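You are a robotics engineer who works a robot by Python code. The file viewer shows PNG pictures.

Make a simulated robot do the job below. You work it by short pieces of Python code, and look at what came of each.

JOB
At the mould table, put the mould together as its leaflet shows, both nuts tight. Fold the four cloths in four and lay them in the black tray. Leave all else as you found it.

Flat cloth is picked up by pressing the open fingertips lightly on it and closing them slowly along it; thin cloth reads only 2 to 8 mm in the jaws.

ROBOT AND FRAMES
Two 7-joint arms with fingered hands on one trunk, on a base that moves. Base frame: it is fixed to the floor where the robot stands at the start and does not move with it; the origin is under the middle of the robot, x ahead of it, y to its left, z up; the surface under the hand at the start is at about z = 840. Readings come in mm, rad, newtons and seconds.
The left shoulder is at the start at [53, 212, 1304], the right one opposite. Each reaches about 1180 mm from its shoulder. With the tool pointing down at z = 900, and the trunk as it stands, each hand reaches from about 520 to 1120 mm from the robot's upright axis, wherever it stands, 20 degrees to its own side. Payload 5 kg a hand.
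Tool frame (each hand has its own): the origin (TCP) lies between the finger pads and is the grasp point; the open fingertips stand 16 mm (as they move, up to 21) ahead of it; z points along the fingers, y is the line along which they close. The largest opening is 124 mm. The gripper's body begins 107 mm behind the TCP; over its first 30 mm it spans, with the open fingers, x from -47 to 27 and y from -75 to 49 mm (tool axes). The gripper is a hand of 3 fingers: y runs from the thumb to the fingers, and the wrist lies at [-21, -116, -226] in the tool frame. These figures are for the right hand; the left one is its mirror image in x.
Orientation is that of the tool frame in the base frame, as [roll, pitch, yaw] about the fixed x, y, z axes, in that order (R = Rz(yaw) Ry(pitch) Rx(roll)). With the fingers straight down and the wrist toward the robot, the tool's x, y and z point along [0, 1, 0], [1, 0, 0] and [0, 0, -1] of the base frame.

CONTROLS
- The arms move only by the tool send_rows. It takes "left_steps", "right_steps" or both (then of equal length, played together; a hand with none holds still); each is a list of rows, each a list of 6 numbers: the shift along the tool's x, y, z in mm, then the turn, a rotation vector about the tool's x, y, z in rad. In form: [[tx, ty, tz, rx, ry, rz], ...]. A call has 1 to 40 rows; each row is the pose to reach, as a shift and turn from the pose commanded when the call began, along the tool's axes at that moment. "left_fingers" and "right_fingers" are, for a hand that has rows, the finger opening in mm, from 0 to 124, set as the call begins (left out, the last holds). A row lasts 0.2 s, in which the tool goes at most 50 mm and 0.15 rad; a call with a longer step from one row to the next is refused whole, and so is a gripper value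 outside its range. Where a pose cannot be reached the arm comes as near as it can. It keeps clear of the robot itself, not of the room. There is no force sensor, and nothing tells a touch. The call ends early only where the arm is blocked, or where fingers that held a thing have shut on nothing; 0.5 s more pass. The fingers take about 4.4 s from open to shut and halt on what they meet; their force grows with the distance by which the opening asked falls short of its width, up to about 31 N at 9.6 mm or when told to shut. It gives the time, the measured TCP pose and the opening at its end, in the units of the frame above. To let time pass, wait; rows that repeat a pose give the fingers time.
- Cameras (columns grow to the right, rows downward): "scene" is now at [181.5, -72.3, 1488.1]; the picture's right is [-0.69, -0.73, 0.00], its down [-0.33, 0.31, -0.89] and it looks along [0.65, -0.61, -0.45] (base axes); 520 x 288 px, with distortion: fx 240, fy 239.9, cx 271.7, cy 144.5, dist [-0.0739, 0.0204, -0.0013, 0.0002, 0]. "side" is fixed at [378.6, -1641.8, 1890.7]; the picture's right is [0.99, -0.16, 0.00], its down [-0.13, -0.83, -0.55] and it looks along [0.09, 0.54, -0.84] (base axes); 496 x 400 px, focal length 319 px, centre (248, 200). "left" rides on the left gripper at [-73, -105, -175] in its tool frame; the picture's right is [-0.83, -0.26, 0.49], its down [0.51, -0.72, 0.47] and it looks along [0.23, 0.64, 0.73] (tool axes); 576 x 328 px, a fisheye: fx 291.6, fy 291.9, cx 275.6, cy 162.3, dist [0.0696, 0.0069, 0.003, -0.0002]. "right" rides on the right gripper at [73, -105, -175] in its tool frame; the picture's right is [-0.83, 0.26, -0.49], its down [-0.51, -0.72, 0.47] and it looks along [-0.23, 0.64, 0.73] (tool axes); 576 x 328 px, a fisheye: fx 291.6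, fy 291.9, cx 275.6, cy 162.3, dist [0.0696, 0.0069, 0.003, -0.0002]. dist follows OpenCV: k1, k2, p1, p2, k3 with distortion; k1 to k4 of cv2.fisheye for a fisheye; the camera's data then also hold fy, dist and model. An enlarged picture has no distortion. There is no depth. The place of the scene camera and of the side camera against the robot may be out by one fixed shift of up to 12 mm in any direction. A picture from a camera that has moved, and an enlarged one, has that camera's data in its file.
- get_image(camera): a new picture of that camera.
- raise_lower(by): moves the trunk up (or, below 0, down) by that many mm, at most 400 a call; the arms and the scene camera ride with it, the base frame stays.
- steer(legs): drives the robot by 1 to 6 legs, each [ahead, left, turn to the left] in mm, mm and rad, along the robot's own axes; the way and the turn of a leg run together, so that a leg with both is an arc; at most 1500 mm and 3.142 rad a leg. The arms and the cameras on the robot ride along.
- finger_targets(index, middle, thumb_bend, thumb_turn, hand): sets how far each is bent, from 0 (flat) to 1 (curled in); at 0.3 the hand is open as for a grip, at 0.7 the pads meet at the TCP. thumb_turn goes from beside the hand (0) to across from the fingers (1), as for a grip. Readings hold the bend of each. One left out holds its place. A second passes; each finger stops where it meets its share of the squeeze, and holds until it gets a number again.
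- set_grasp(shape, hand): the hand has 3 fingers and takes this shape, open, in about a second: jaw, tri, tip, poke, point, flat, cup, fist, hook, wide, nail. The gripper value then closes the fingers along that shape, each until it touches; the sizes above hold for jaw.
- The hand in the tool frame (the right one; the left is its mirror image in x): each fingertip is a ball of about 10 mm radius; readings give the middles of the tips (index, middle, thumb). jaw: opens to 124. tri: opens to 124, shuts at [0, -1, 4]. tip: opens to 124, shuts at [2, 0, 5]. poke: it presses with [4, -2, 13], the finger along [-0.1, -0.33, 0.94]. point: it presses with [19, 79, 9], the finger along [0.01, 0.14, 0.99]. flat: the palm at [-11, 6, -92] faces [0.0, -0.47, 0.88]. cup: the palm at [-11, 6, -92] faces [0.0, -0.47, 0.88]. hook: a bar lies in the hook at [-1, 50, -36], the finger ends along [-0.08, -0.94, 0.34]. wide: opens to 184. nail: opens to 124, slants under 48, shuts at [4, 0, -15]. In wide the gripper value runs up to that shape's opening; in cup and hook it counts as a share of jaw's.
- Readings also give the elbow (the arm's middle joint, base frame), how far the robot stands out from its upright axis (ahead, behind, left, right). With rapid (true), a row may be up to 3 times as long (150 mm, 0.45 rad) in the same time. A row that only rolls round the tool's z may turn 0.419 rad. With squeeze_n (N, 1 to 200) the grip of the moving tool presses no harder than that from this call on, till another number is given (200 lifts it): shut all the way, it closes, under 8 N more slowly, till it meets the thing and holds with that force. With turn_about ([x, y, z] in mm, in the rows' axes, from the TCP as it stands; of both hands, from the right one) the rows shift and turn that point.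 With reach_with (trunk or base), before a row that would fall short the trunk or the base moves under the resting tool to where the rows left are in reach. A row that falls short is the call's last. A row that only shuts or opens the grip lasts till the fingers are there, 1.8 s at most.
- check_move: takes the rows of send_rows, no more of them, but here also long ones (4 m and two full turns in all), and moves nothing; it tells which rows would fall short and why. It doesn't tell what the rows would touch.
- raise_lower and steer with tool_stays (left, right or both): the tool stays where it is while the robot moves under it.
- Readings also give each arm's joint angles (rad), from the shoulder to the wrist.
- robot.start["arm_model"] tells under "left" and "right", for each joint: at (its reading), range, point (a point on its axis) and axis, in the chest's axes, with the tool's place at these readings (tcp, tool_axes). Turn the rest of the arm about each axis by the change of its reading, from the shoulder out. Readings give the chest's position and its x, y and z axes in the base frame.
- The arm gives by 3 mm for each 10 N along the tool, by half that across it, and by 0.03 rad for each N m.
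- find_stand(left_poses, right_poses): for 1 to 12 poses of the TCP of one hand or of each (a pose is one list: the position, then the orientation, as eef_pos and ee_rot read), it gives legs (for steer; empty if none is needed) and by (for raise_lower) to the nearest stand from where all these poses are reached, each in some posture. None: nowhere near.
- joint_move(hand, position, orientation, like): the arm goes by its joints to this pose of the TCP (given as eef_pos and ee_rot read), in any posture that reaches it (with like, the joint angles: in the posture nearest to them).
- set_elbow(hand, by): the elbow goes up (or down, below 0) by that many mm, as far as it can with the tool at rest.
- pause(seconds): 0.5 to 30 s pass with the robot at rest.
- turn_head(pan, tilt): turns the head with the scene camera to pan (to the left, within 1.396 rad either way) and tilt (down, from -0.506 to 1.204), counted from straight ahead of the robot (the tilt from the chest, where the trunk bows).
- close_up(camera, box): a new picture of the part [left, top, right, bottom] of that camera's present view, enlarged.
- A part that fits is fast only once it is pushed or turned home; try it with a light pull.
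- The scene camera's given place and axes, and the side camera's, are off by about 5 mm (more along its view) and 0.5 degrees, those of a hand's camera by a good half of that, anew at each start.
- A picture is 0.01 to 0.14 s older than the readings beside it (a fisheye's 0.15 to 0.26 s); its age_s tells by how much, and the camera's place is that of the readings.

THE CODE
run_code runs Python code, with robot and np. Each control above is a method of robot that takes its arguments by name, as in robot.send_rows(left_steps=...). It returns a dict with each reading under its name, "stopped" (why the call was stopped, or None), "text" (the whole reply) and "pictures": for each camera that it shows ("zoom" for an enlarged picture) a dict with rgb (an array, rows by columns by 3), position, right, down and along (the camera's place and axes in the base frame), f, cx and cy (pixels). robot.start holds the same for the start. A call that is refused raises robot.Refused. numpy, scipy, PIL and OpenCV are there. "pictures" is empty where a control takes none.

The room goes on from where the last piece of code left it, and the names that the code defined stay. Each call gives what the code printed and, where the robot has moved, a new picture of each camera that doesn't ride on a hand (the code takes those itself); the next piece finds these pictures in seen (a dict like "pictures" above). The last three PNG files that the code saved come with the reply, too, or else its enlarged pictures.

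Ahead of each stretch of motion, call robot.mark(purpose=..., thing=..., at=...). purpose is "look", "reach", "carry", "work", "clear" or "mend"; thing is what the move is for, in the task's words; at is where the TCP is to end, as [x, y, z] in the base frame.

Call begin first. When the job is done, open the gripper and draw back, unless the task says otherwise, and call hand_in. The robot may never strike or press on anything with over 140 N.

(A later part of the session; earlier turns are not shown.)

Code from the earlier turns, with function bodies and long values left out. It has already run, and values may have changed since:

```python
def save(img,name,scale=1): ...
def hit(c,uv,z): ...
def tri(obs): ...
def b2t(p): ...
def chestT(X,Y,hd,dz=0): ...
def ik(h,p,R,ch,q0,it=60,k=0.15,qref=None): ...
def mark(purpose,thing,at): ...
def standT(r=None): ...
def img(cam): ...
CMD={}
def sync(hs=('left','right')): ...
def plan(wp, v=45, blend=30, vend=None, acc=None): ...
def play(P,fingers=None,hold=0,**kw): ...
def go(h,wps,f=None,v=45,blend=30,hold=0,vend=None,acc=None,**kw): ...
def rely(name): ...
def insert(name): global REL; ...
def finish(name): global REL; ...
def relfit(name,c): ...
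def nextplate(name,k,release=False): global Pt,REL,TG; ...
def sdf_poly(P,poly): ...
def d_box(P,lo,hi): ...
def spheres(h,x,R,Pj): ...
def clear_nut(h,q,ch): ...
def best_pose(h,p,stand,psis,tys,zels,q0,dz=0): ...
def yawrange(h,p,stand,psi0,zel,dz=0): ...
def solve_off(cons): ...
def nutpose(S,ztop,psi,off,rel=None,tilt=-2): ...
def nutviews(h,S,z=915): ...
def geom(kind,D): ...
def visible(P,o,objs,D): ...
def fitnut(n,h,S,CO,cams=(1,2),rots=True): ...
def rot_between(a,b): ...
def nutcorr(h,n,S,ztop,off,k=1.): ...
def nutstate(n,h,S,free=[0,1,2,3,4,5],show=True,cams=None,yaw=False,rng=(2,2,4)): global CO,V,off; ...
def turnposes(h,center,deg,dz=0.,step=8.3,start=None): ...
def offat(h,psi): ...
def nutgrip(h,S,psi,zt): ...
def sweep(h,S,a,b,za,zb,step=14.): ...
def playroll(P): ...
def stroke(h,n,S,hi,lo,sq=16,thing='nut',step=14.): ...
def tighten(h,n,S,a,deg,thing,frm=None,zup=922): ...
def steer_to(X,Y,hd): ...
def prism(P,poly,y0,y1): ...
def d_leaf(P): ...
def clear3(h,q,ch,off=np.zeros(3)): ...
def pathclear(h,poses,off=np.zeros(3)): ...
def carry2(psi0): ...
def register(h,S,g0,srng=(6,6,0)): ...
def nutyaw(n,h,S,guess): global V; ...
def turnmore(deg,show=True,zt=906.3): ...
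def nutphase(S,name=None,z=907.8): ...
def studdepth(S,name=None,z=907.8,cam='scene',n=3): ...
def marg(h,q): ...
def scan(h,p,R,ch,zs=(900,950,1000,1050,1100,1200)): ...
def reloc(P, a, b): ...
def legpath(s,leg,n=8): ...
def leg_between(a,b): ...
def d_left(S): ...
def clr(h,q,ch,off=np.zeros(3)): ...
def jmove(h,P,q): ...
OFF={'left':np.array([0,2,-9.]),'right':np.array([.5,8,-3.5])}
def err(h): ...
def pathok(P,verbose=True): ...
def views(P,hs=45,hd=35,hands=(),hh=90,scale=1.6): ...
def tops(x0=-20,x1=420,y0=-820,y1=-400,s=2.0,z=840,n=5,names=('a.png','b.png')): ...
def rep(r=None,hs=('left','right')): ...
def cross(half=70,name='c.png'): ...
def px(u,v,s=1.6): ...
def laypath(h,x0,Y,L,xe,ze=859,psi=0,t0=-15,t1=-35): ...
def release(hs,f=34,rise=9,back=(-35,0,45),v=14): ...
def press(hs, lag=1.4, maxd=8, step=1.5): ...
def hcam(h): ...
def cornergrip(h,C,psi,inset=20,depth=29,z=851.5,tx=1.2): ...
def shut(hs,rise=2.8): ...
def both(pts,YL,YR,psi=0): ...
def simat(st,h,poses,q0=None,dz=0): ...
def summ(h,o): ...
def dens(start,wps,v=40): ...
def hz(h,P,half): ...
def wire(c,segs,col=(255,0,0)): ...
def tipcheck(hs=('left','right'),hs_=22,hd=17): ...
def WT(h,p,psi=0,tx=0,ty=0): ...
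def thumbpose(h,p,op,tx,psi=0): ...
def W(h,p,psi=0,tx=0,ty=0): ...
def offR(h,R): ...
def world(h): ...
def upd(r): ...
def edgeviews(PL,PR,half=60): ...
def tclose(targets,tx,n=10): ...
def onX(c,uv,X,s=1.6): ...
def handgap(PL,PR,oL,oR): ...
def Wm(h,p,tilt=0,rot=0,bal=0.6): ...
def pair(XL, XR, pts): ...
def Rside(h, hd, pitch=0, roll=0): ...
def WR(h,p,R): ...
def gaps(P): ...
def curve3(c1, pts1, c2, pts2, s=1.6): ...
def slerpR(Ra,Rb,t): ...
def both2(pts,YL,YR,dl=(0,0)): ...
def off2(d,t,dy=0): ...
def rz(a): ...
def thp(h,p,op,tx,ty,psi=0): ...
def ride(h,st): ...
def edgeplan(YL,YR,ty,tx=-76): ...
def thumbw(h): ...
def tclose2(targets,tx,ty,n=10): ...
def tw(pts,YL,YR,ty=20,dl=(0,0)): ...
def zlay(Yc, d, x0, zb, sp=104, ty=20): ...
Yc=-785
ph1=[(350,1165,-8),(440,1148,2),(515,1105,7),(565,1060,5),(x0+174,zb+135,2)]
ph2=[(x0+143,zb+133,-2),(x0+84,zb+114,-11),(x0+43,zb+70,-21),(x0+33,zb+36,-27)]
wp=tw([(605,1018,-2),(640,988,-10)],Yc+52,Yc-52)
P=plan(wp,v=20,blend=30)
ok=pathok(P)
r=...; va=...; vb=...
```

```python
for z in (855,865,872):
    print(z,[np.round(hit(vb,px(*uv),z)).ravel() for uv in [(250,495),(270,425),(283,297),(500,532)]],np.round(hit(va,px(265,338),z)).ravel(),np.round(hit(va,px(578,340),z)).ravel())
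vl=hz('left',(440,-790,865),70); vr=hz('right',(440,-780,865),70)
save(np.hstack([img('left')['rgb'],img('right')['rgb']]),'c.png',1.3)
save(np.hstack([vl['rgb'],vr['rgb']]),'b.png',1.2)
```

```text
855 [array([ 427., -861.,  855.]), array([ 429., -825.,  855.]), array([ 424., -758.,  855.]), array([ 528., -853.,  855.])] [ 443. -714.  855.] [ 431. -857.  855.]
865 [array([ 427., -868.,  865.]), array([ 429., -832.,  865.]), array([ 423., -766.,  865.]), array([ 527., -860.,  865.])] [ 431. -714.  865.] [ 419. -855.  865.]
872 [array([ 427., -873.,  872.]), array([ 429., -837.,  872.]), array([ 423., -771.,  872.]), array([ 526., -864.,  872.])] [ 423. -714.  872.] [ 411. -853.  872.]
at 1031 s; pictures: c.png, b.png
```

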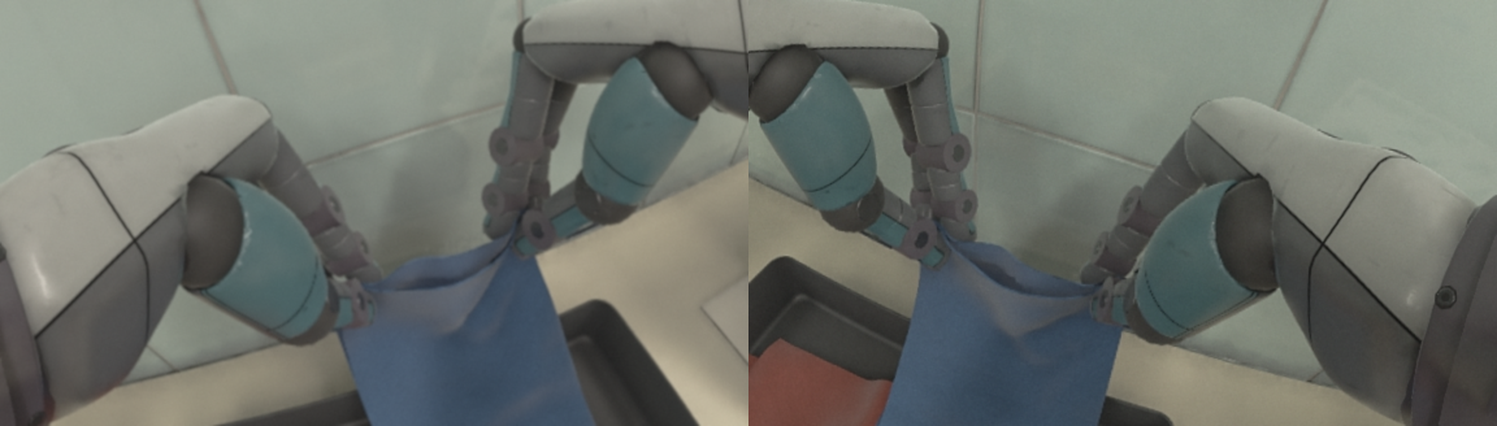

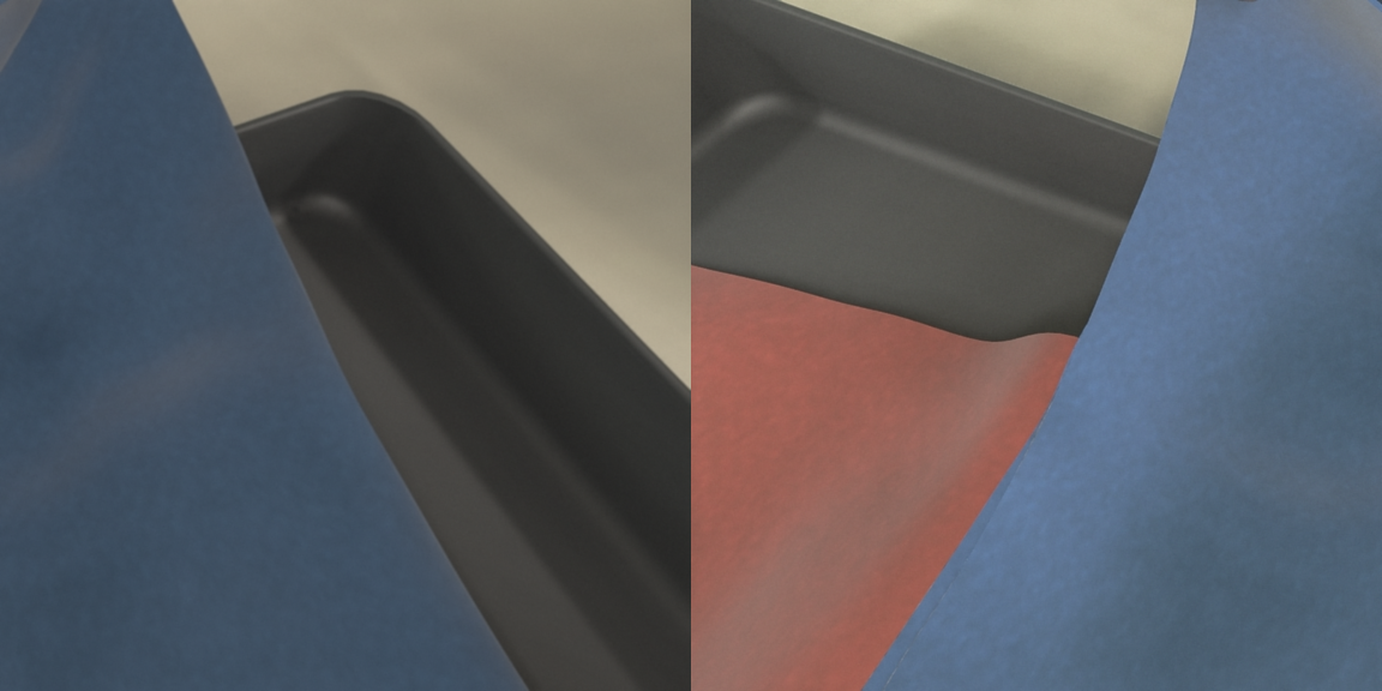

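```python
x0=426; zb=863
wp=tw([(x0+143,zb+133,-8),(x0+84,zb+113,-13),(x0+43,zb+70,-21),(x0+31,zb+40,-25)],Yc+51,Yc-53)
P=plan(wp,v=26,blend=30)
ok=pathok(P); print(ok,min(gaps(P)))
if ok:
    mark('work','blue cloth',(x0+31,Yc,zb+40))
    r=play(P,hold=1); rep()
    va,vb=views((480,-785,885),45,42,scale=1.6)
    cross(80)
```

```text
left 11 rows {'leaf': 270, 'back': 41, 'left': 425, 'table': 39} err 0.0 marg 0.55 elb [ -91. -409.  919.] q [ 0.89  0.3  -0.48  1.6   0.14 -0.85  0.73]
right 11 rows {'leaf': 63, 'back': 41, 'left': 886, 'table': 56} err 0.0 marg 0.54 elb [  -95. -1200.  1072.] q [ 1.32  0.59 -1.18  1.49  0.37 -0.55  1.14]
True 43
l t 1033.4 w [ 456.2 -733.4  903.1] err [-0.8  0.6  0.1] tilt [ -8.8 -27.6 -16.2] op 0.0 [[-7.8, 3.9, 4.7], [16.6, 0.7, 3.9], [2.6, -12.5, 3.8]]
r t 1033.4 w [ 456.4 -838.5  903.9] err [-0.6 -0.5  0.9] tilt [  8.7 -27.7  15.9] op 0.0 [[8.7, 1.7, 4.8], [-18.8, 4.1, 5.1], [-2.7, -10.2, 4.2]]
at 1034 s; pictures: scene, side, a.png, b.png, c.png
```

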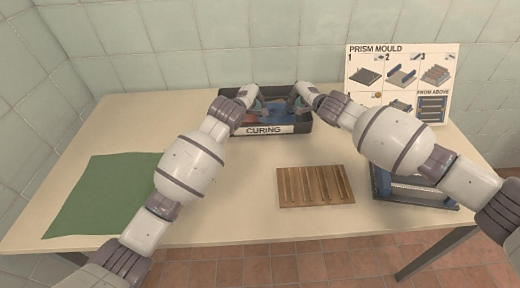

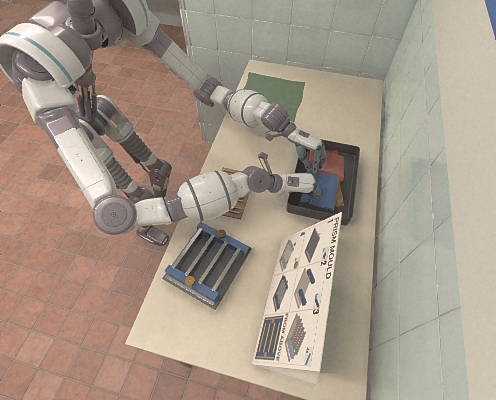

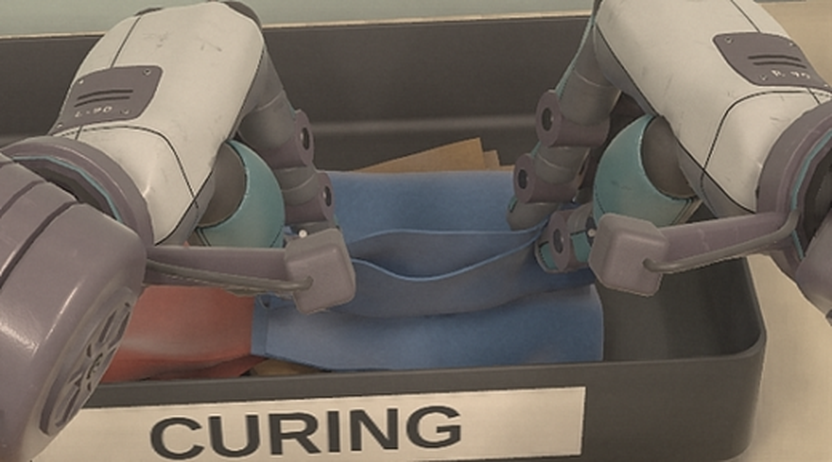

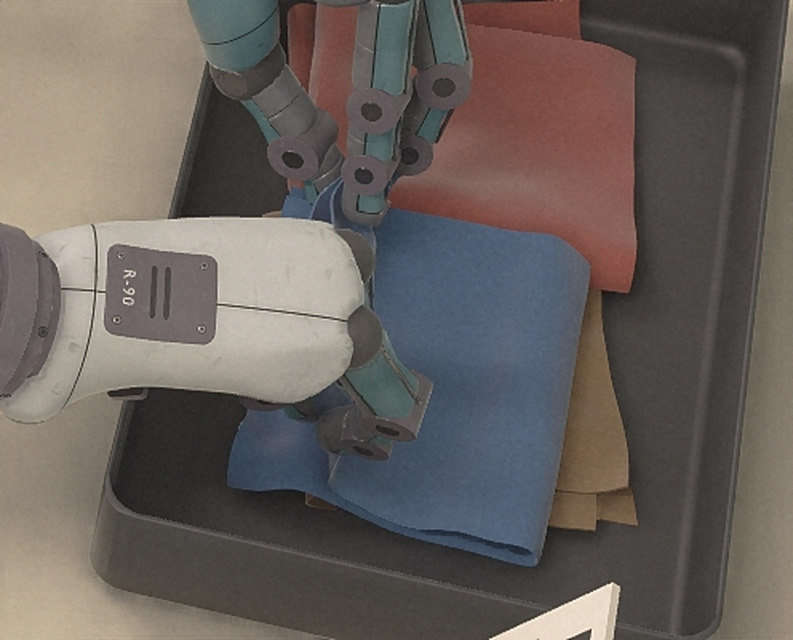

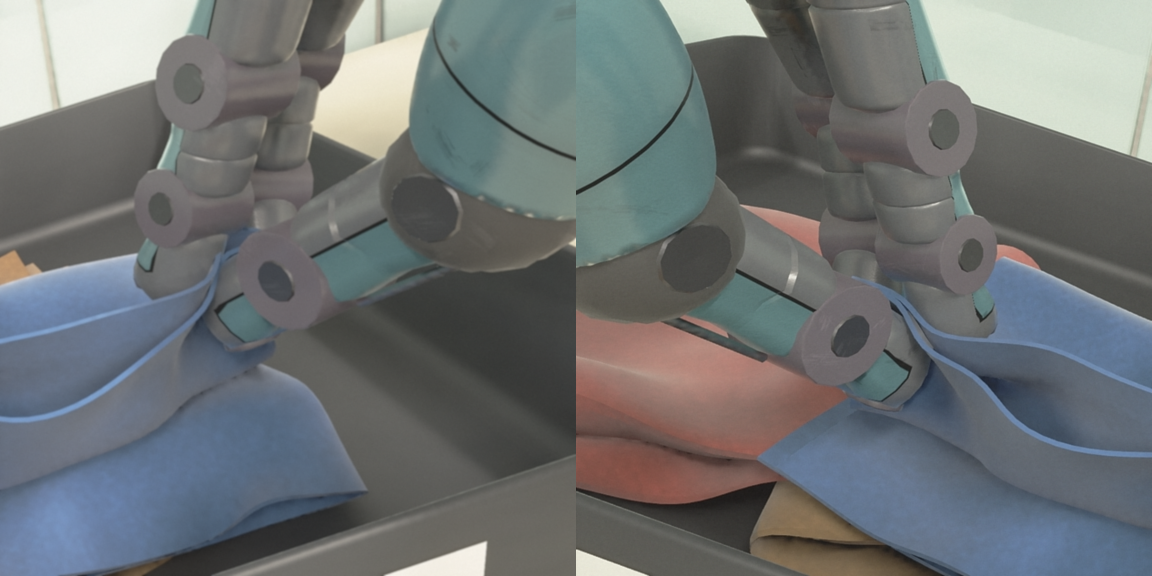

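```python
for z in (858,866,874):
    print(z,[np.round(hit(vb,px(*uv),z)).ravel() for uv in [(228,487),(283,195),(538,563),(562,410),(589,265),(330,487)]])
print([np.round(hit(va,px(*uv),z)).ravel() for uv,z in [((250,353),868),((604,358),858),((420,172),876),((603,290),872)]])
```

```text
858 [array([ 427., -865.,  858.]), array([ 425., -710.,  858.]), array([ 553., -869.,  858.]), array([ 554., -792.,  858.]), array([ 557., -714.,  858.]), array([ 467., -855.,  858.])]
866 [array([ 427., -871.,  866.]), array([ 424., -717.,  866.]), array([ 552., -875.,  866.]), array([ 553., -798.,  866.]), array([ 556., -721.,  866.]), array([ 467., -860.,  866.])]
874 [array([ 427., -876.,  874.]), array([ 424., -723.,  874.]), array([ 551., -880.,  874.]), array([ 552., -804.,  874.]), array([ 555., -727.,  874.]), array([ 466., -866.,  874.])]
[array([ 429., -714.,  868.]), array([ 427., -858.,  858.]), array([ 534., -790.,  876.]), array([ 453., -860.,  872.])]
at 1034 s; pictures: none, as the robot has not moved
```

```python
mark('clear','blue cloth',(400,Yc,1000))
xa=x0+31; za=zb+40
r=play(tw([(xa,za+4,-25),(xa-1,za+8,-25)],Yc+51,Yc-53),{'left':22,'right':22})
wp=tw([(xa-18,za+26,-25),(xa-34,za+64,-24)],Yc+51,Yc-53)
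wp['left'].append(W('left',(385,Yc+90,1030),0,-22,-20)); wp['right'].append(W('right',(385,Yc-55,1030),0,-22,20))
P=plan(wp,v=24,blend=20); r=play(P); rep()
va,vb=views((490,-775,875),45,42,scale=1.6)
save(np.hstack([hz('left',(480,-785,870),80)['rgb'],hz('right',(480,-785,870),80)['rgb']]),'c.png',1.2)
```

```text
l t 1036.6 w [ 384.6 -694.4 1030.6] err [-0.4  0.6  0.6] tilt [ -8.  -24.6 -17.1] op 23.2 [[-9.1, 20.6, 4.9], [14.6, 20.6, 4.9], [0.3, -22.3, 2.9]]
r t 1036.6 w [ 384.8 -839.9 1030.6] err [-0.2  0.1  0.5] tilt [  7.7 -24.8  16.9] op 21.8 [[8.3, 20.3, 5.1], [-15.3, 20.9, 4.7], [1.2, -21.5, 4.0]]
at 1037 s; pictures: scene, side, a.png, b.png, c.png
```

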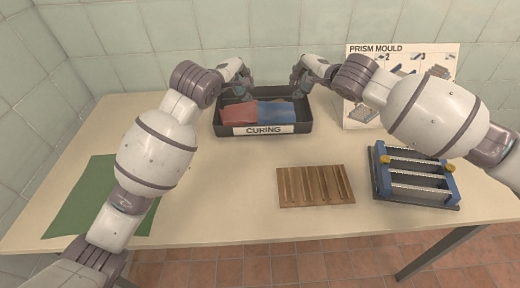

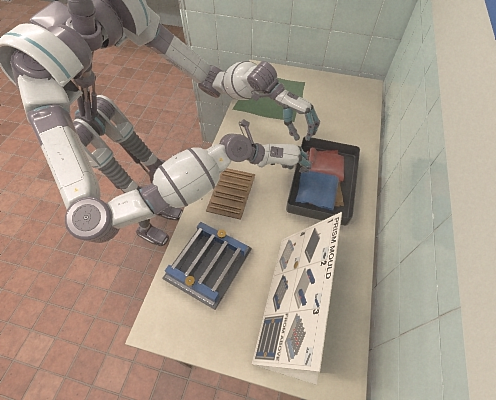

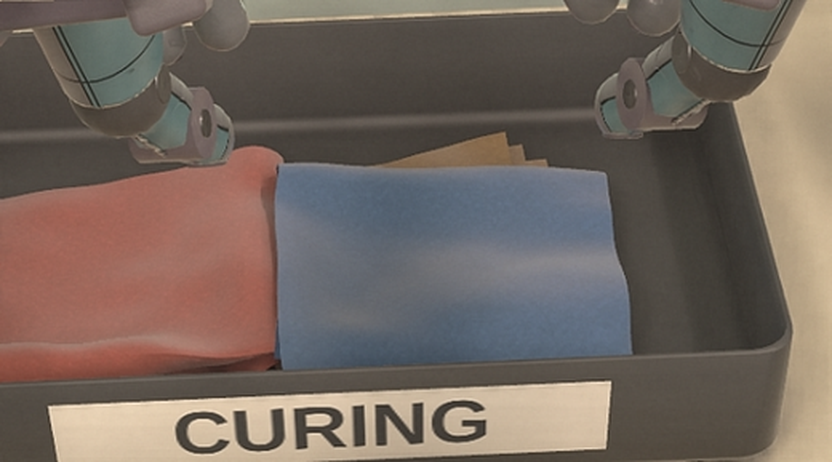

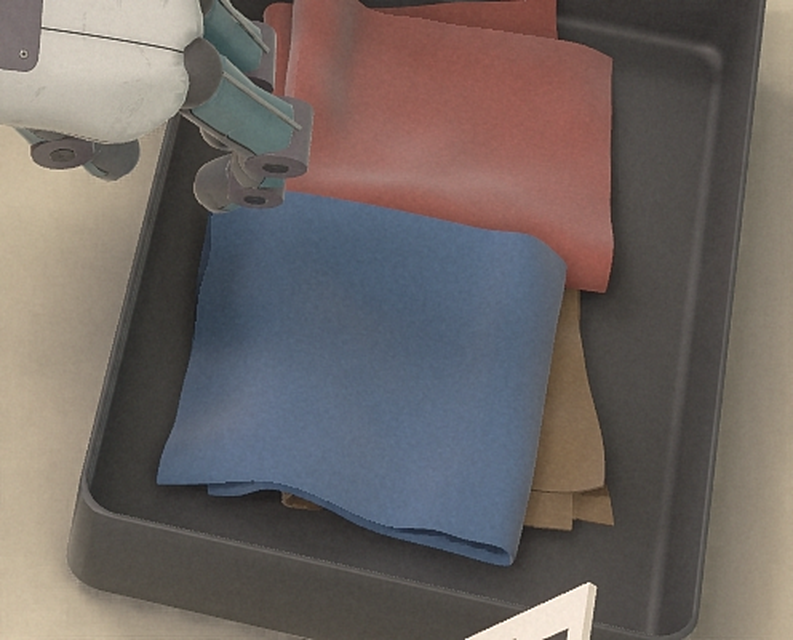

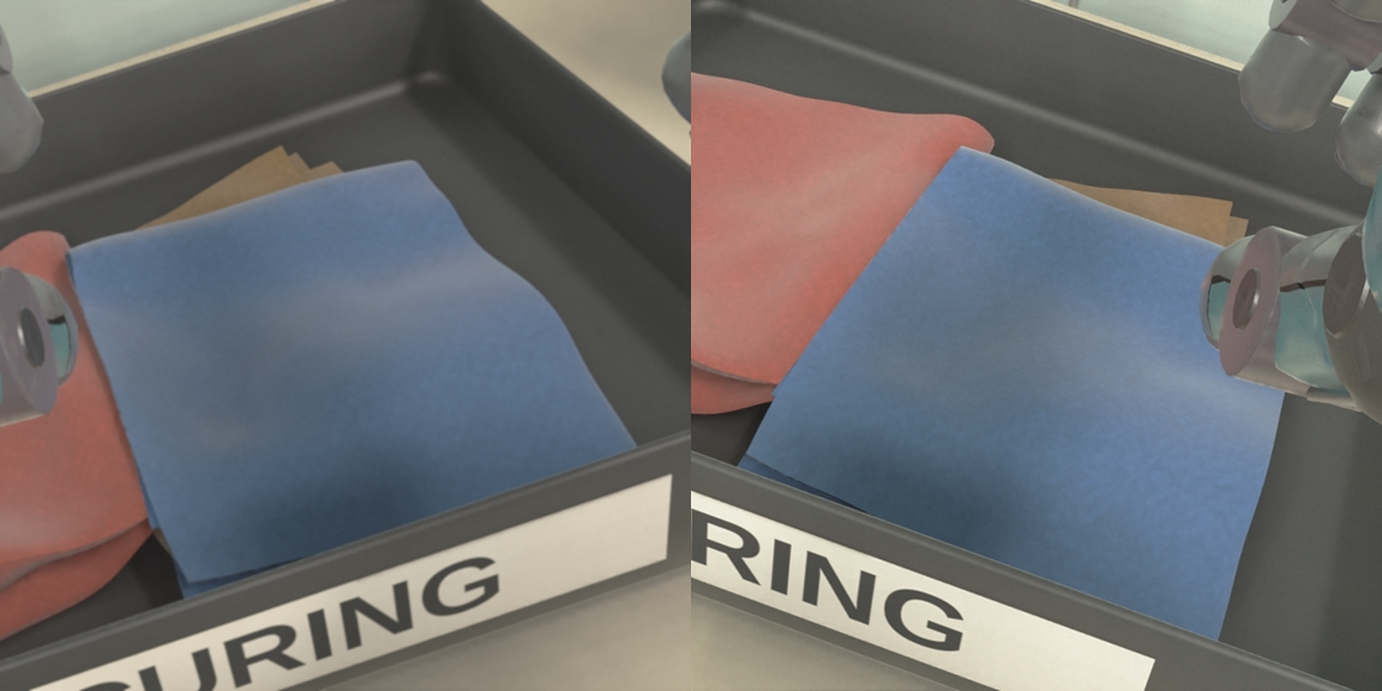

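```python
va,vb=views((510,-610,860),28,26,scale=1.6)
vl=hz('left',(520,-600,860),60); vr=hz('right',(520,-600,860),45); save(np.hstack([vl['rgb'],vr['rgb']]),'c.png',1.2)
```

```text
at 1037 s; pictures: a.png, b.png, c.png
```

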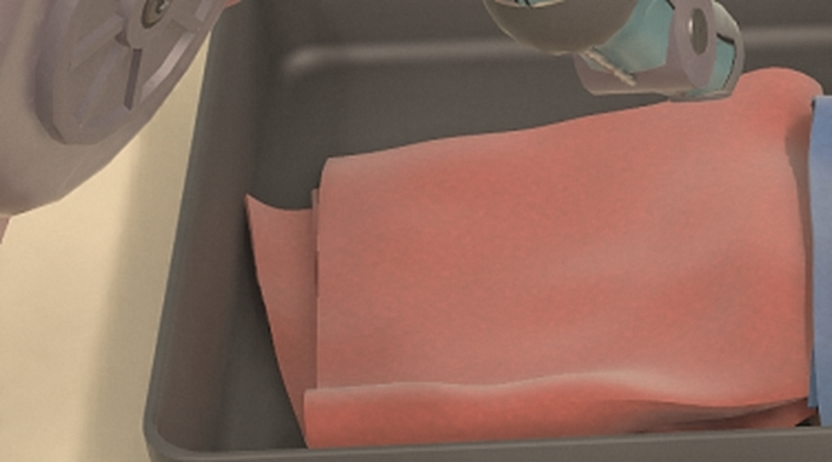

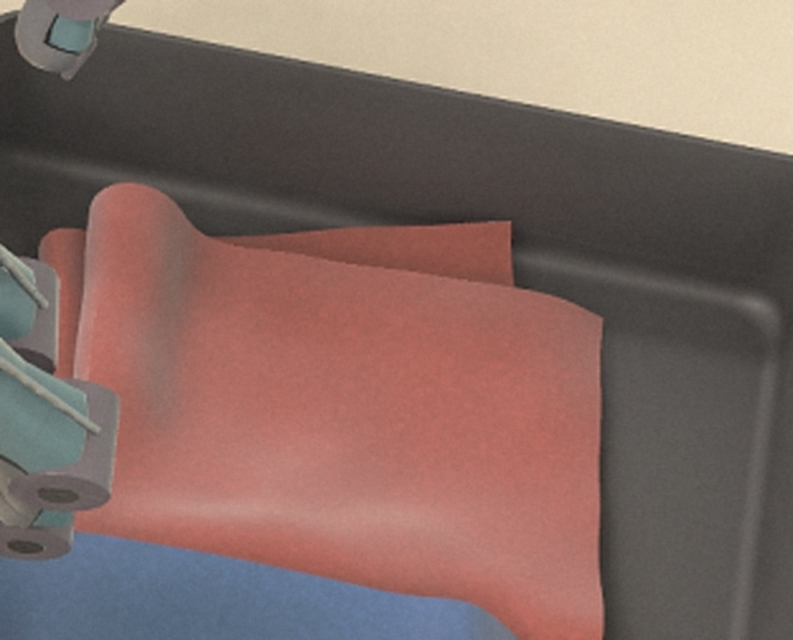

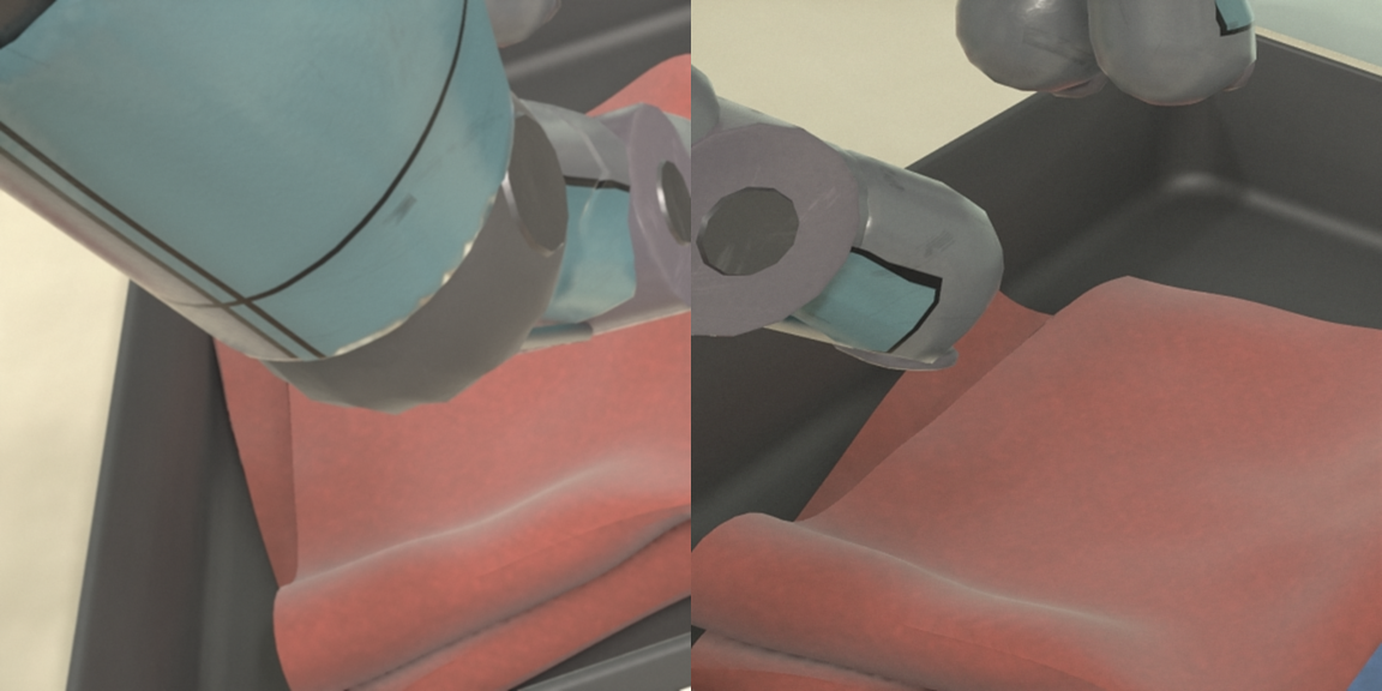

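```python
A=tri([(va,px(246,194)),(vb,px(511,221))]); B=tri([(va,px(328,157)),(vb,px(603,318)),(vr,px(1128-691,276,1.2))])
print(A,B,np.linalg.norm(A[0]-B[0]))
print(np.round(hit(va,px(314,189),851)))
T=tops(-20,380,-480,-40,s=1.6)
```

```text
(array([ 537.06, -560.51,  854.92]), array([0.26, 0.26])) (array([ 568.04, -580.06,  841.79]), array([1.37, 2.  , 3.3 ])) 38.90974860616515
[ 543. -578.  851.]
at 1037 s; pictures: a.png, b.png
```

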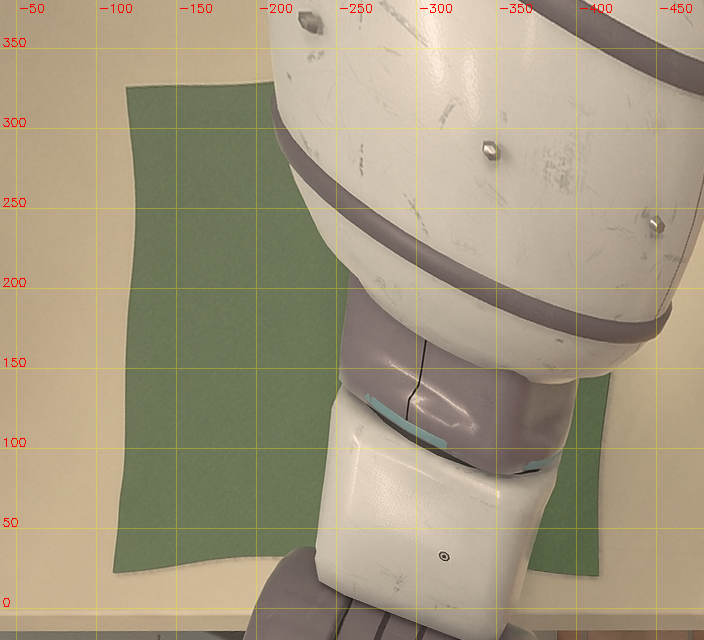

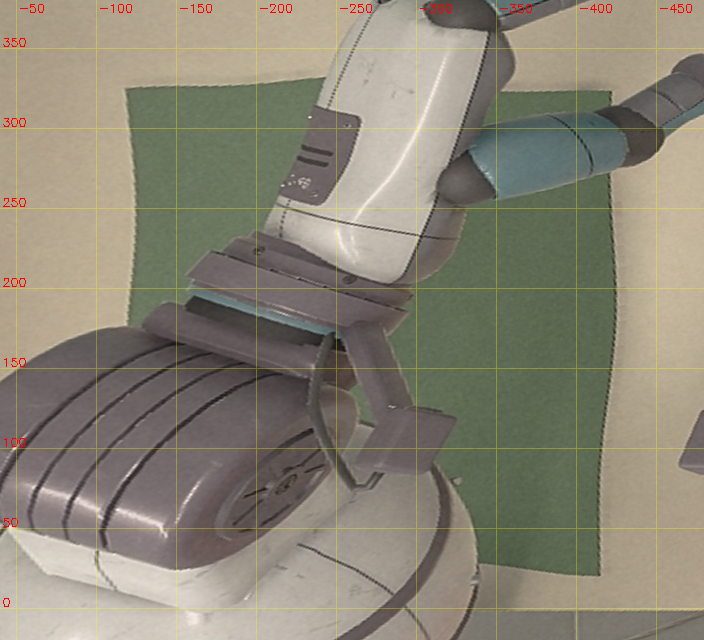

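```python
def ylay(pts,XL,XR,psiL=90,tyL=-35,psiR=90,tyR=0):
    return {'left':[W('left',(XL,y,z),psiL,t,tyL) for y,z,t in pts],'right':[W('right',(XR,y,z),psiR,t,tyR) for y,z,t in pts]}
Y0=-600
pts=[(Y0-40,1160,-5),(Y0-22,1128,5),(Y0+32,1100,7),(Y0+105,1050,5),(Y0+174,973,0),(Y0+143,971,-4),(Y0+84,952,-12),(Y0+43,908,-21),(Y0+30,872,-27)]
qL0=np.array([1.196,0.239,-0.351,2.0,0.363,-1.733,0.749]); qR0=np.array([1.5,0.7,-1.0,1.9,0.6,-1.1,0.9])
for st in [(-700,-900,25),(-650,-1000,35),(-560,-1100,45),(-480,-1200,55)]:
  for psiL,tyL in ((90,-35),(70,-35),(70,-20)):
    wp=ylay(pts,-25,233,psiL,tyL); print(st,psiL,tyL)
    for h,q0 in (('left',qL0),('right',qR0)):
        if h=='right' and (psiL,tyL)!=(90,-35): continue
        q,e,Pj=ik(h,*wp[h][0],chestT(*st,0),q0,it=150,k=0.15)
        summ(h,simat(st,h,dens(wp[h][0],wp[h][1:]),q))
```

```text
(-700, -900, 25) 90 -35
  left err 0.0 marg 0.04 joint 2 row 1 / 15 {'leaf': 525, 'back': 764, 'left': 445, 'table': 999} elb [-591. -696.  848.] q [ 0.57 -0.11 -0.56  1.71 -1.12 -1.37  1.65]
  right err 2164.3 marg 0.01 joint 1 row 5 / 15 {'leaf': 409, 'back': 420, 'left': 460, 'table': 253} elb [-461. -809. 1696.] q [ 2.96 -0.39 -0.32  0.04  2.13 -1.93 -2.99]
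(-700, -900, 25) 70 -35
  left err 0.0 marg 0.07 joint 6 row 1 / 15 {'leaf': 586, 'back': 746, 'left': 437, 'table': 999} elb [-642. -656.  835.] q [ 0.5   0.01 -0.5   1.86 -0.82 -1.08  1.43]
(-700, -900, 25) 70 -20
  left err 13.5 marg 0.01 joint 2 row 0 / 15 {'leaf': 540, 'back': 736, 'left': 440, 'table': 204} elb [-596. -728.  848.] q [ 0.53 -0.18 -0.43  1.79 -0.97 -1.22  1.19]
(-650, -1000, 35) 90 -35
  left err 0.0 marg 0.07 joint 6 row 0 / 15 {'leaf': 525, 'back': 764, 'left': 445, 'table': 999} elb [-593. -766.  844.] q [ 0.56 -0.07 -0.56  1.76 -1.   -1.24  1.57]
  right err 2305.9 marg 0.01 joint 1 row 7 / 15 {'leaf': 390, 'back': 420, 'left': 482, 'table': 208} elb [-427. -874. 1699.] q [ 2.96 -0.39 -0.13  0.04  2.25 -2.   -2.99]
(-650, -1000, 35) 70 -35
  left err 0.0 marg 0.17 joint 6 row 0 / 15 {'leaf': 586, 'back': 746, 'left': 437, 'table': 999} elb [-614. -483.  956.] q [ 0.99  0.48 -1.16  1.87 -0.45 -1.32  1.94]
(-650, -1000, 35) 70 -20
  left err 6.0 marg 0.01 joint 6 row 0 / 15 {'leaf': 540, 'back': 736, 'left': 440, 'table': 204} elb [-587. -806.  845.] q [ 0.52 -0.16 -0.42  1.82 -0.82 -1.1   1.05]
(-560, -1100, 45) 90 -35
  left err 0.0 marg 0.06 joint 6 row 1 / 15 {'leaf': 525, 'back': 764, 'left': 445, 'table': 999} elb [-578. -858.  836.] q [ 0.51 -0.02 -0.52  1.84 -0.85 -1.08  1.43]
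  right err 0.0 marg 0.52 joint 4 row 8 / 15 {'leaf': 226, 'back': 420, 'left': 445, 'table': 25} elb [   39. -1169.  1056.] q [ 1.21  0.63 -0.86  1.17  1.72 -0.6  -0.86]
(-560, -1100, 45) 70 -35
  left err 0.0 marg 0.38 joint 4 row 0 / 15 {'leaf': 586, 'back': 746, 'left': 437, 'table': 999} elb [-635. -529. 1016.] q [ 1.14  0.61 -1.34  1.9  -0.35 -1.17  2.04]
(-560, -1100, 45) 70 -20
  left err 0.0 marg 0.43 joint 6 row 0 / 15 {'leaf': 540, 'back': 736, 'left': 440, 'table': 204} elb [-525. -480. 1149.] q [ 1.59  0.51 -1.83  1.88 -0.03 -1.5   2.2 ]
(-480, -1200, 55) 90 -35
  left err 0.0 marg 0.2 joint 6 row 0 / 15 {'leaf': 525, 'back': 764, 'left': 445, 'table': 999} elb [-609. -683.  975.] q [ 1.06  0.48 -1.22  1.82 -0.41 -1.32  1.99]
  right err 0.0 marg 0.64 joint 4 row 8 / 15 {'leaf': 190, 'back': 420, 'left': 445, 'table': 25} elb [  144. -1209.  1078.] q [ 1.22  0.75 -1.    1.31  1.5  -0.4  -0.47]
(-480, -1200, 55) 70 -35
  left err 0.0 marg 0.44 joint 4 row 0 / 15 {'leaf': 586, 'back': 746, 'left': 437, 'table': 999} elb [-667. -675.  987.] q [ 1.02  0.6  -1.14  1.84 -0.28 -0.88  1.82]
(-480, -1200, 55) 70 -20
  left err 0.0 marg 0.52 joint 4 row 0 / 15 {'leaf': 540, 'back': 736, 'left': 440, 'table': 204} elb [-595. -595. 1109.] q [ 1.46  0.57 -1.64  1.85 -0.12 -1.24  1.98]
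at 1037 s; pictures: none, as the robot has not moved
```

```python
STA=(-720,-480,0)
pL=np.array([150,-158,851.]); pR=np.array([158,-385,851.]); dv=np.array([-66,-200,0.])
for h,p,ty in (('left',pL,-25),('right',pR,0)):
    Y=-332 if h=='left' else -591
    w=[W(h,p+[0,0,70],0,0),W(h,p,0,1),W(h,p+dv,0,1),W(h,p+dv+[-10,0,70],0,-10),W(h,(-70,Y,930),0,-60,ty),thp(h,(-90,Y,800),56,-76,ty),thp(h,(-10,Y,785),56,-76,ty),W(h,(-15,Y,885),0,-62,ty),W(h,(40,Y,990),0,-35,ty),W(h,(130,Y,1160),0,-15,ty)]
    summ(h,simat(STA,h,dens(ride(h,STA),w)))
```

```text
left err 0.0 marg 0.39 joint 4 row 21 / 40 {'leaf': 701, 'back': 514, 'left': -58, 'table': 29} elb [-338.   48. 1148.] q [ 1.41  0.77 -0.8   1.79  0.9  -1.08  0.91]
  right err 0.0 marg 0.35 joint 4 row 20 / 38 {'leaf': 480, 'back': 506, 'left': 370, 'table': 28} elb [-281. -972. 1228.] q [ 1.7   0.69 -1.16  1.8   0.68 -1.37  1.01]
at 1037 s; pictures: none, as the robot has not moved
```

```python
STA=(-740,-610,0)
pR=np.array([156,-388,851.]); dv=np.array([-66,-315,0.])
for h,ty in (('left',-22),('right',0)):
    Y=-448 if h=='left' else -706
    w=[W(h,pR+[0,0,70],0,0),W(h,pR,0,1),W(h,pR+dv,0,1),W(h,pR+dv+[-10,0,70],0,-10)] if h=='right' else [W(h,(-20,-300,1000),0,-40,ty)]
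    w+=[W(h,(-70,Y,930),0,-60,ty),thp(h,(-90,Y,800),56,-76,ty),thp(h,(-10,Y,785),56,-76,ty),W(h,(-15,Y,885),0,-62,ty),W(h,(40,Y-20,990),0,-35,ty),W(h,(130,Y-40,1160),0,-15,ty)]
    summ(h,simat(STA,h,dens(ride(h,STA),w)))
```

```text
left err 0.0 marg 0.41 joint 4 row 8 / 27 {'leaf': 642, 'back': 546, 'left': 142, 'table': 93} elb [-324. -232. 1033.] q [ 1.21  0.38 -0.35  1.74  0.61 -1.4   0.59]
  right err 0.0 marg 0.35 joint 2 row 8 / 43 {'leaf': 384, 'back': 507, 'left': 373, 'table': 28} elb [ -307. -1111.  1235.] q [ 1.71  0.72 -1.18  1.75  0.7  -1.31  0.98]
at 1037 s; pictures: none, as the robot has not moved
```

```python
mark('reach','green cloth',ride('right',STA)[0])
r=upd(robot.steer(legs=[steer_to(*STA)])); sync(); print(r['stopped'],np.round(standT(),1)); rep()
T=tops(-20,380,-480,-40,s=1.6,names=(None,'b.png'))
```

```text
None [-738.9 -609.6   -0.3]
l t 1039.3 w [  79.3 -506.4 1030.1] err [0. 0. 0.] tilt [ -1.6 -24.4 -17. ] op 23.2 [[-9.1, 20.6, 4.9], [14.6, 20.6, 4.9], [0.3, -22.3, 2.9]]
r t 1039.3 w [  96.2 -650.6 1030.1] err [0. 0. 0.] tilt [ 13.9 -24.3  16.7] op 21.8 [[8.3, 20.3, 5.1], [-15.3, 20.9, 4.7], [1.2, -21.5, 4.0]]
at 1039 s; pictures: scene, side, b.png
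```

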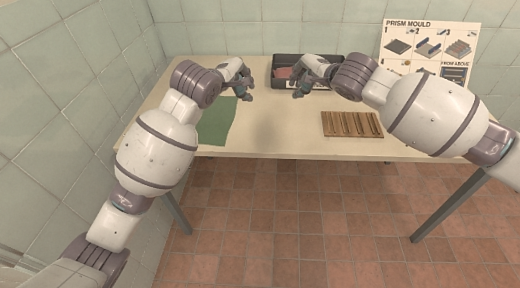

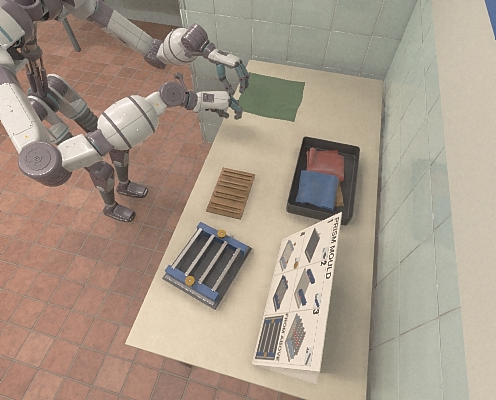

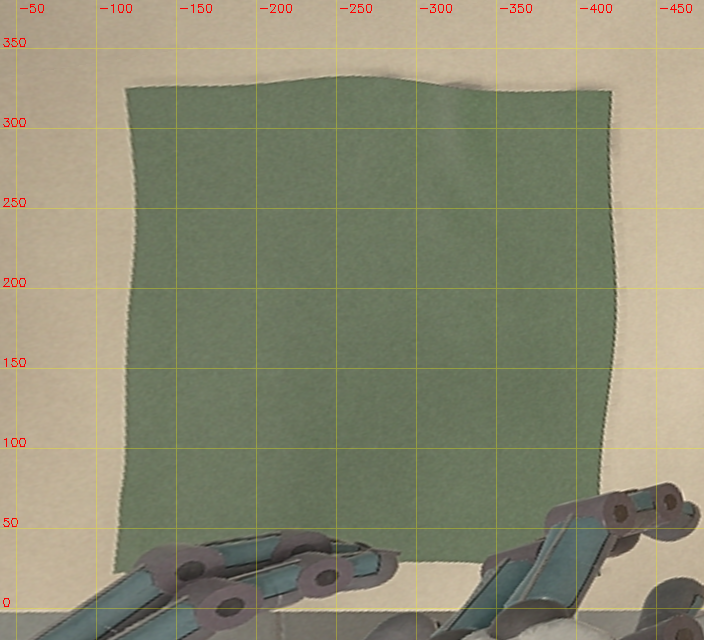

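```python
wR=[W('right',(125,-580,1005),0,-14,10),W('right',(156,-410,930),0,0,0),W('right',(156,-388,860),0,1,0)]
wL=[W('left',(-20,-370,1005),0,-42,-22),W('left',(-110,-290,930),0,-68,-22),W('left',(-135,-290,890),0,-76,-22)]
P=plan({'right':wR,'left':wL},v=42,blend=50)
ok=pathok(P); g=gaps(P); print(ok,min(g))
if ok and min(g)>20:
    mark('reach','green cloth',(156,-388,852))
    r=play(P,{'right':108,'left':56},hold=1); rep()
    r=play({'right':[W('right',(156,-388,855),0,1,0)]}); rep(hs=['right'])
    va,vb=views((156,-388,850),40,28,scale=1.6)
```

```text
right 12 rows {'leaf': 472, 'back': 507, 'left': 373, 'table': 37} err 0.0 marg 0.33 elb [-245. -752. 1132.] q [ 1.55 -0.08 -1.35  0.89  0.58 -1.16  1.06]
left 12 rows {'leaf': 641, 'back': 617, 'left': 183, 'table': 173} err 0.0 marg 0.4 elb [-791. -146.  909.] q [0.01 0.55 0.01 1.85 0.18 0.56 0.47]
True 91
l t 1042.4 w [-135.7 -290.4  889.7] err [-0.7 -0.4 -0.3] tilt [-21.4 -77.   -1.2] op 55.0 [[-8.5, 36.6, 5.0], [14.4, 38.2, 5.2], [-0.3, -39.7, 3.4]]
r t 1042.4 w [ 155.4 -388.2  860.1] err [-0.6 -0.2  0.1] tilt [ 0.1  1.  -0.2] op 110.3 [[8.8, 64.1, 4.5], [-14.6, 63.7, 5.8], [-0.2, -65.5, 4.4]]
r t 1042.9 w [ 155.7 -388.1  855.2] err [-0.3 -0.1  0.2] tilt [ 0.1  1.  -0.1] op 110.3 [[8.8, 64.1, 4.5], [-14.6, 63.7, 5.8], [-0.2, -65.5, 4.4]]
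at 1043 s; pictures: scene, side, a.png, b.png
```

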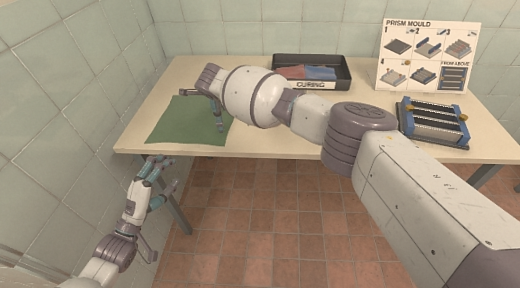

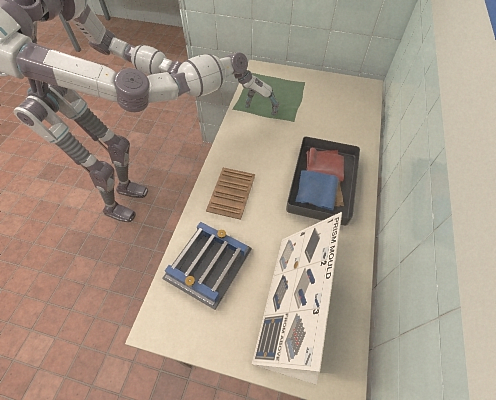

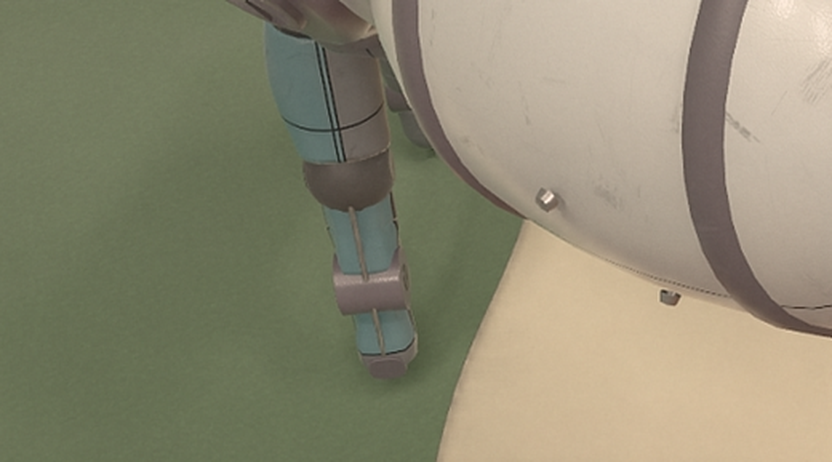

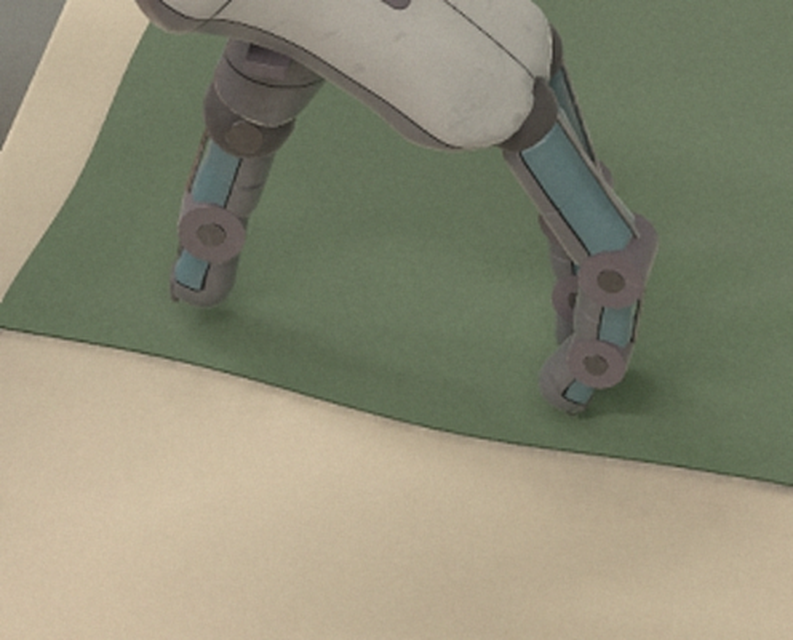

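```python
mark('work','green cloth',(90,-703,851))
r=play({'right':[W('right',(156,-388,853.5),0,0.5,0)]}); print(err('right'))
press(['right'],lag=1.5); rep(hs=['right'])
z=CMD['right'][0][2]+OFF['right'][2]
r=go('right',[W('right',(126,-545,z),0,0.5,0)],v=24); rep(hs=['right'])
T=tops(-70,350,-760,-220,s=1.4)
```

```text
[-0.9 -0.3  0.7]
pressed {'right': (np.float64(851.8), np.float64(1.5))}
r t 1044.6 w [ 155.1 -387.8  851.8] err [-0.9  0.2  2.2] tilt [ 0.1  0.1 -0.2] op 110.0 [[8.8, 64.1, 4.5], [-14.6, 63.7, 5.8], [-0.2, -65.5, 4.4]]
r t 1046.9 w [ 125.5 -544.5  851.3] err [-0.5  0.5  1.7] tilt [ 0.2  0.2 -0.1] op 110.2 [[8.8, 64.1, 4.5], [-14.7, 63.0, 4.8], [-0.2, -65.5, 4.4]]
at 1047 s; pictures: scene, side, a.png, b.png
```

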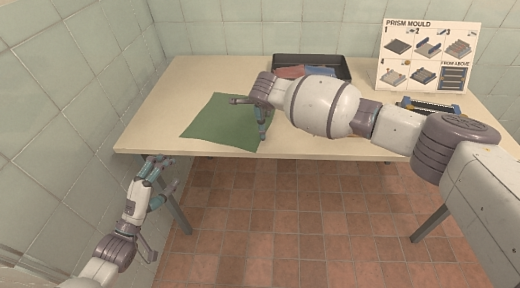

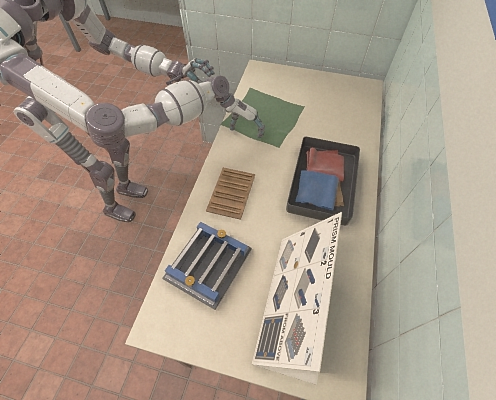

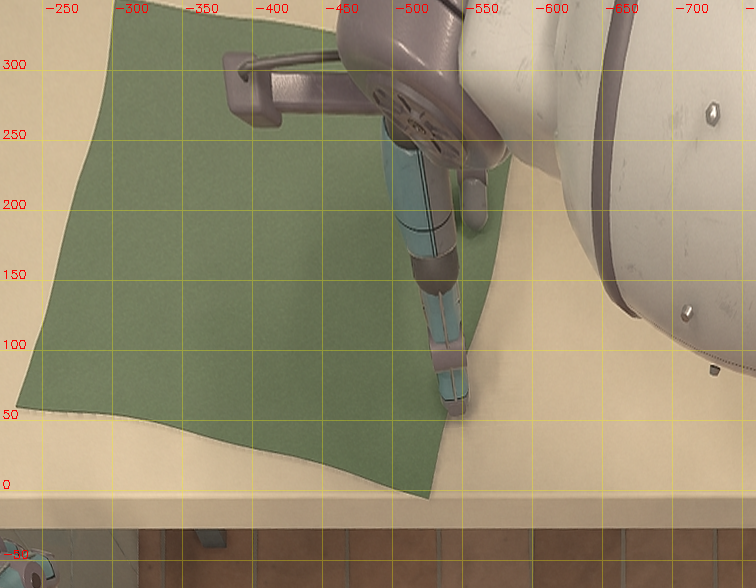

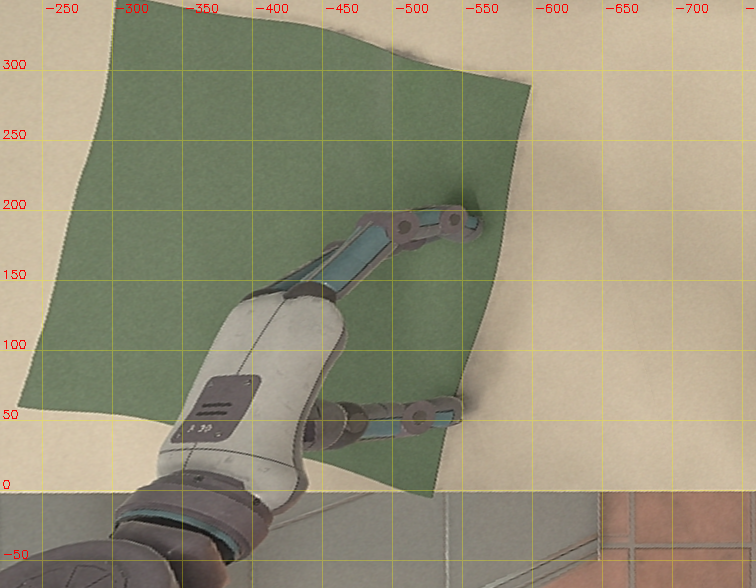

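```python
FL=np.array([60,-231.]); FR=np.array([-6,-526.]); a=-np.degrees(np.arctan2(FL[0]-FR[0],FL[1]-FR[1]))
rel=np.array([137,30.]); p0=FR+rz(a).apply([*rel,0])[:2]; p1=np.array([-45,-732.])+rel; print(a,p0,p1)
mark('mend','green cloth',(*p0,852))
r=play({'right':[W('right',(126,-543,858),-2,0),W('right',(130,-533,859),-8,-0.9),W('right',(*p0,857),a,-0.9),W('right',(*p0,853.5),a,-0.9)]}); print(err('right'))
press(['right'],lag=1.6); rep(hs=['right'])
z=CMD['right'][0][2]+OFF['right'][2]
mark('work','green cloth',(*p1,851))
pm=p0+(p1-p0)*.6
r=go('right',[W('right',(*pm,z),a*.4,-0.9,0)],v=22); rep(hs=['right'])
T=tops(-70,350,-760,-220,s=1.4)
```

```text
-12.611040561927897 [ 134.24 -526.64] [  92. -702.]
[-0.6  0.4  0.1]
pressed {'right': (np.float64(850.7), np.float64(1.5))}
r t 1049.9 w [ 133.4 -525.9  850.7] err [-0.8  0.7  1.6] tilt [-12.7  -0.7   0.2] op 106.7 [[7.2, 58.7, 5.8], [-15.9, 61.8, 5.4], [-0.2, -59.3, 5.3]]
r t 1052.1 w [ 107.6 -632.2  849.8] err [-1.3 -0.3  0.7] tilt [-5.1 -0.8 -0.1] op 106.5 [[8.2, 64.5, 4.6], [-14.2, 64.3, 5.0], [0.4, -66.6, 3.5]]
at 1052 s; pictures: scene, side, a.png, b.png
```

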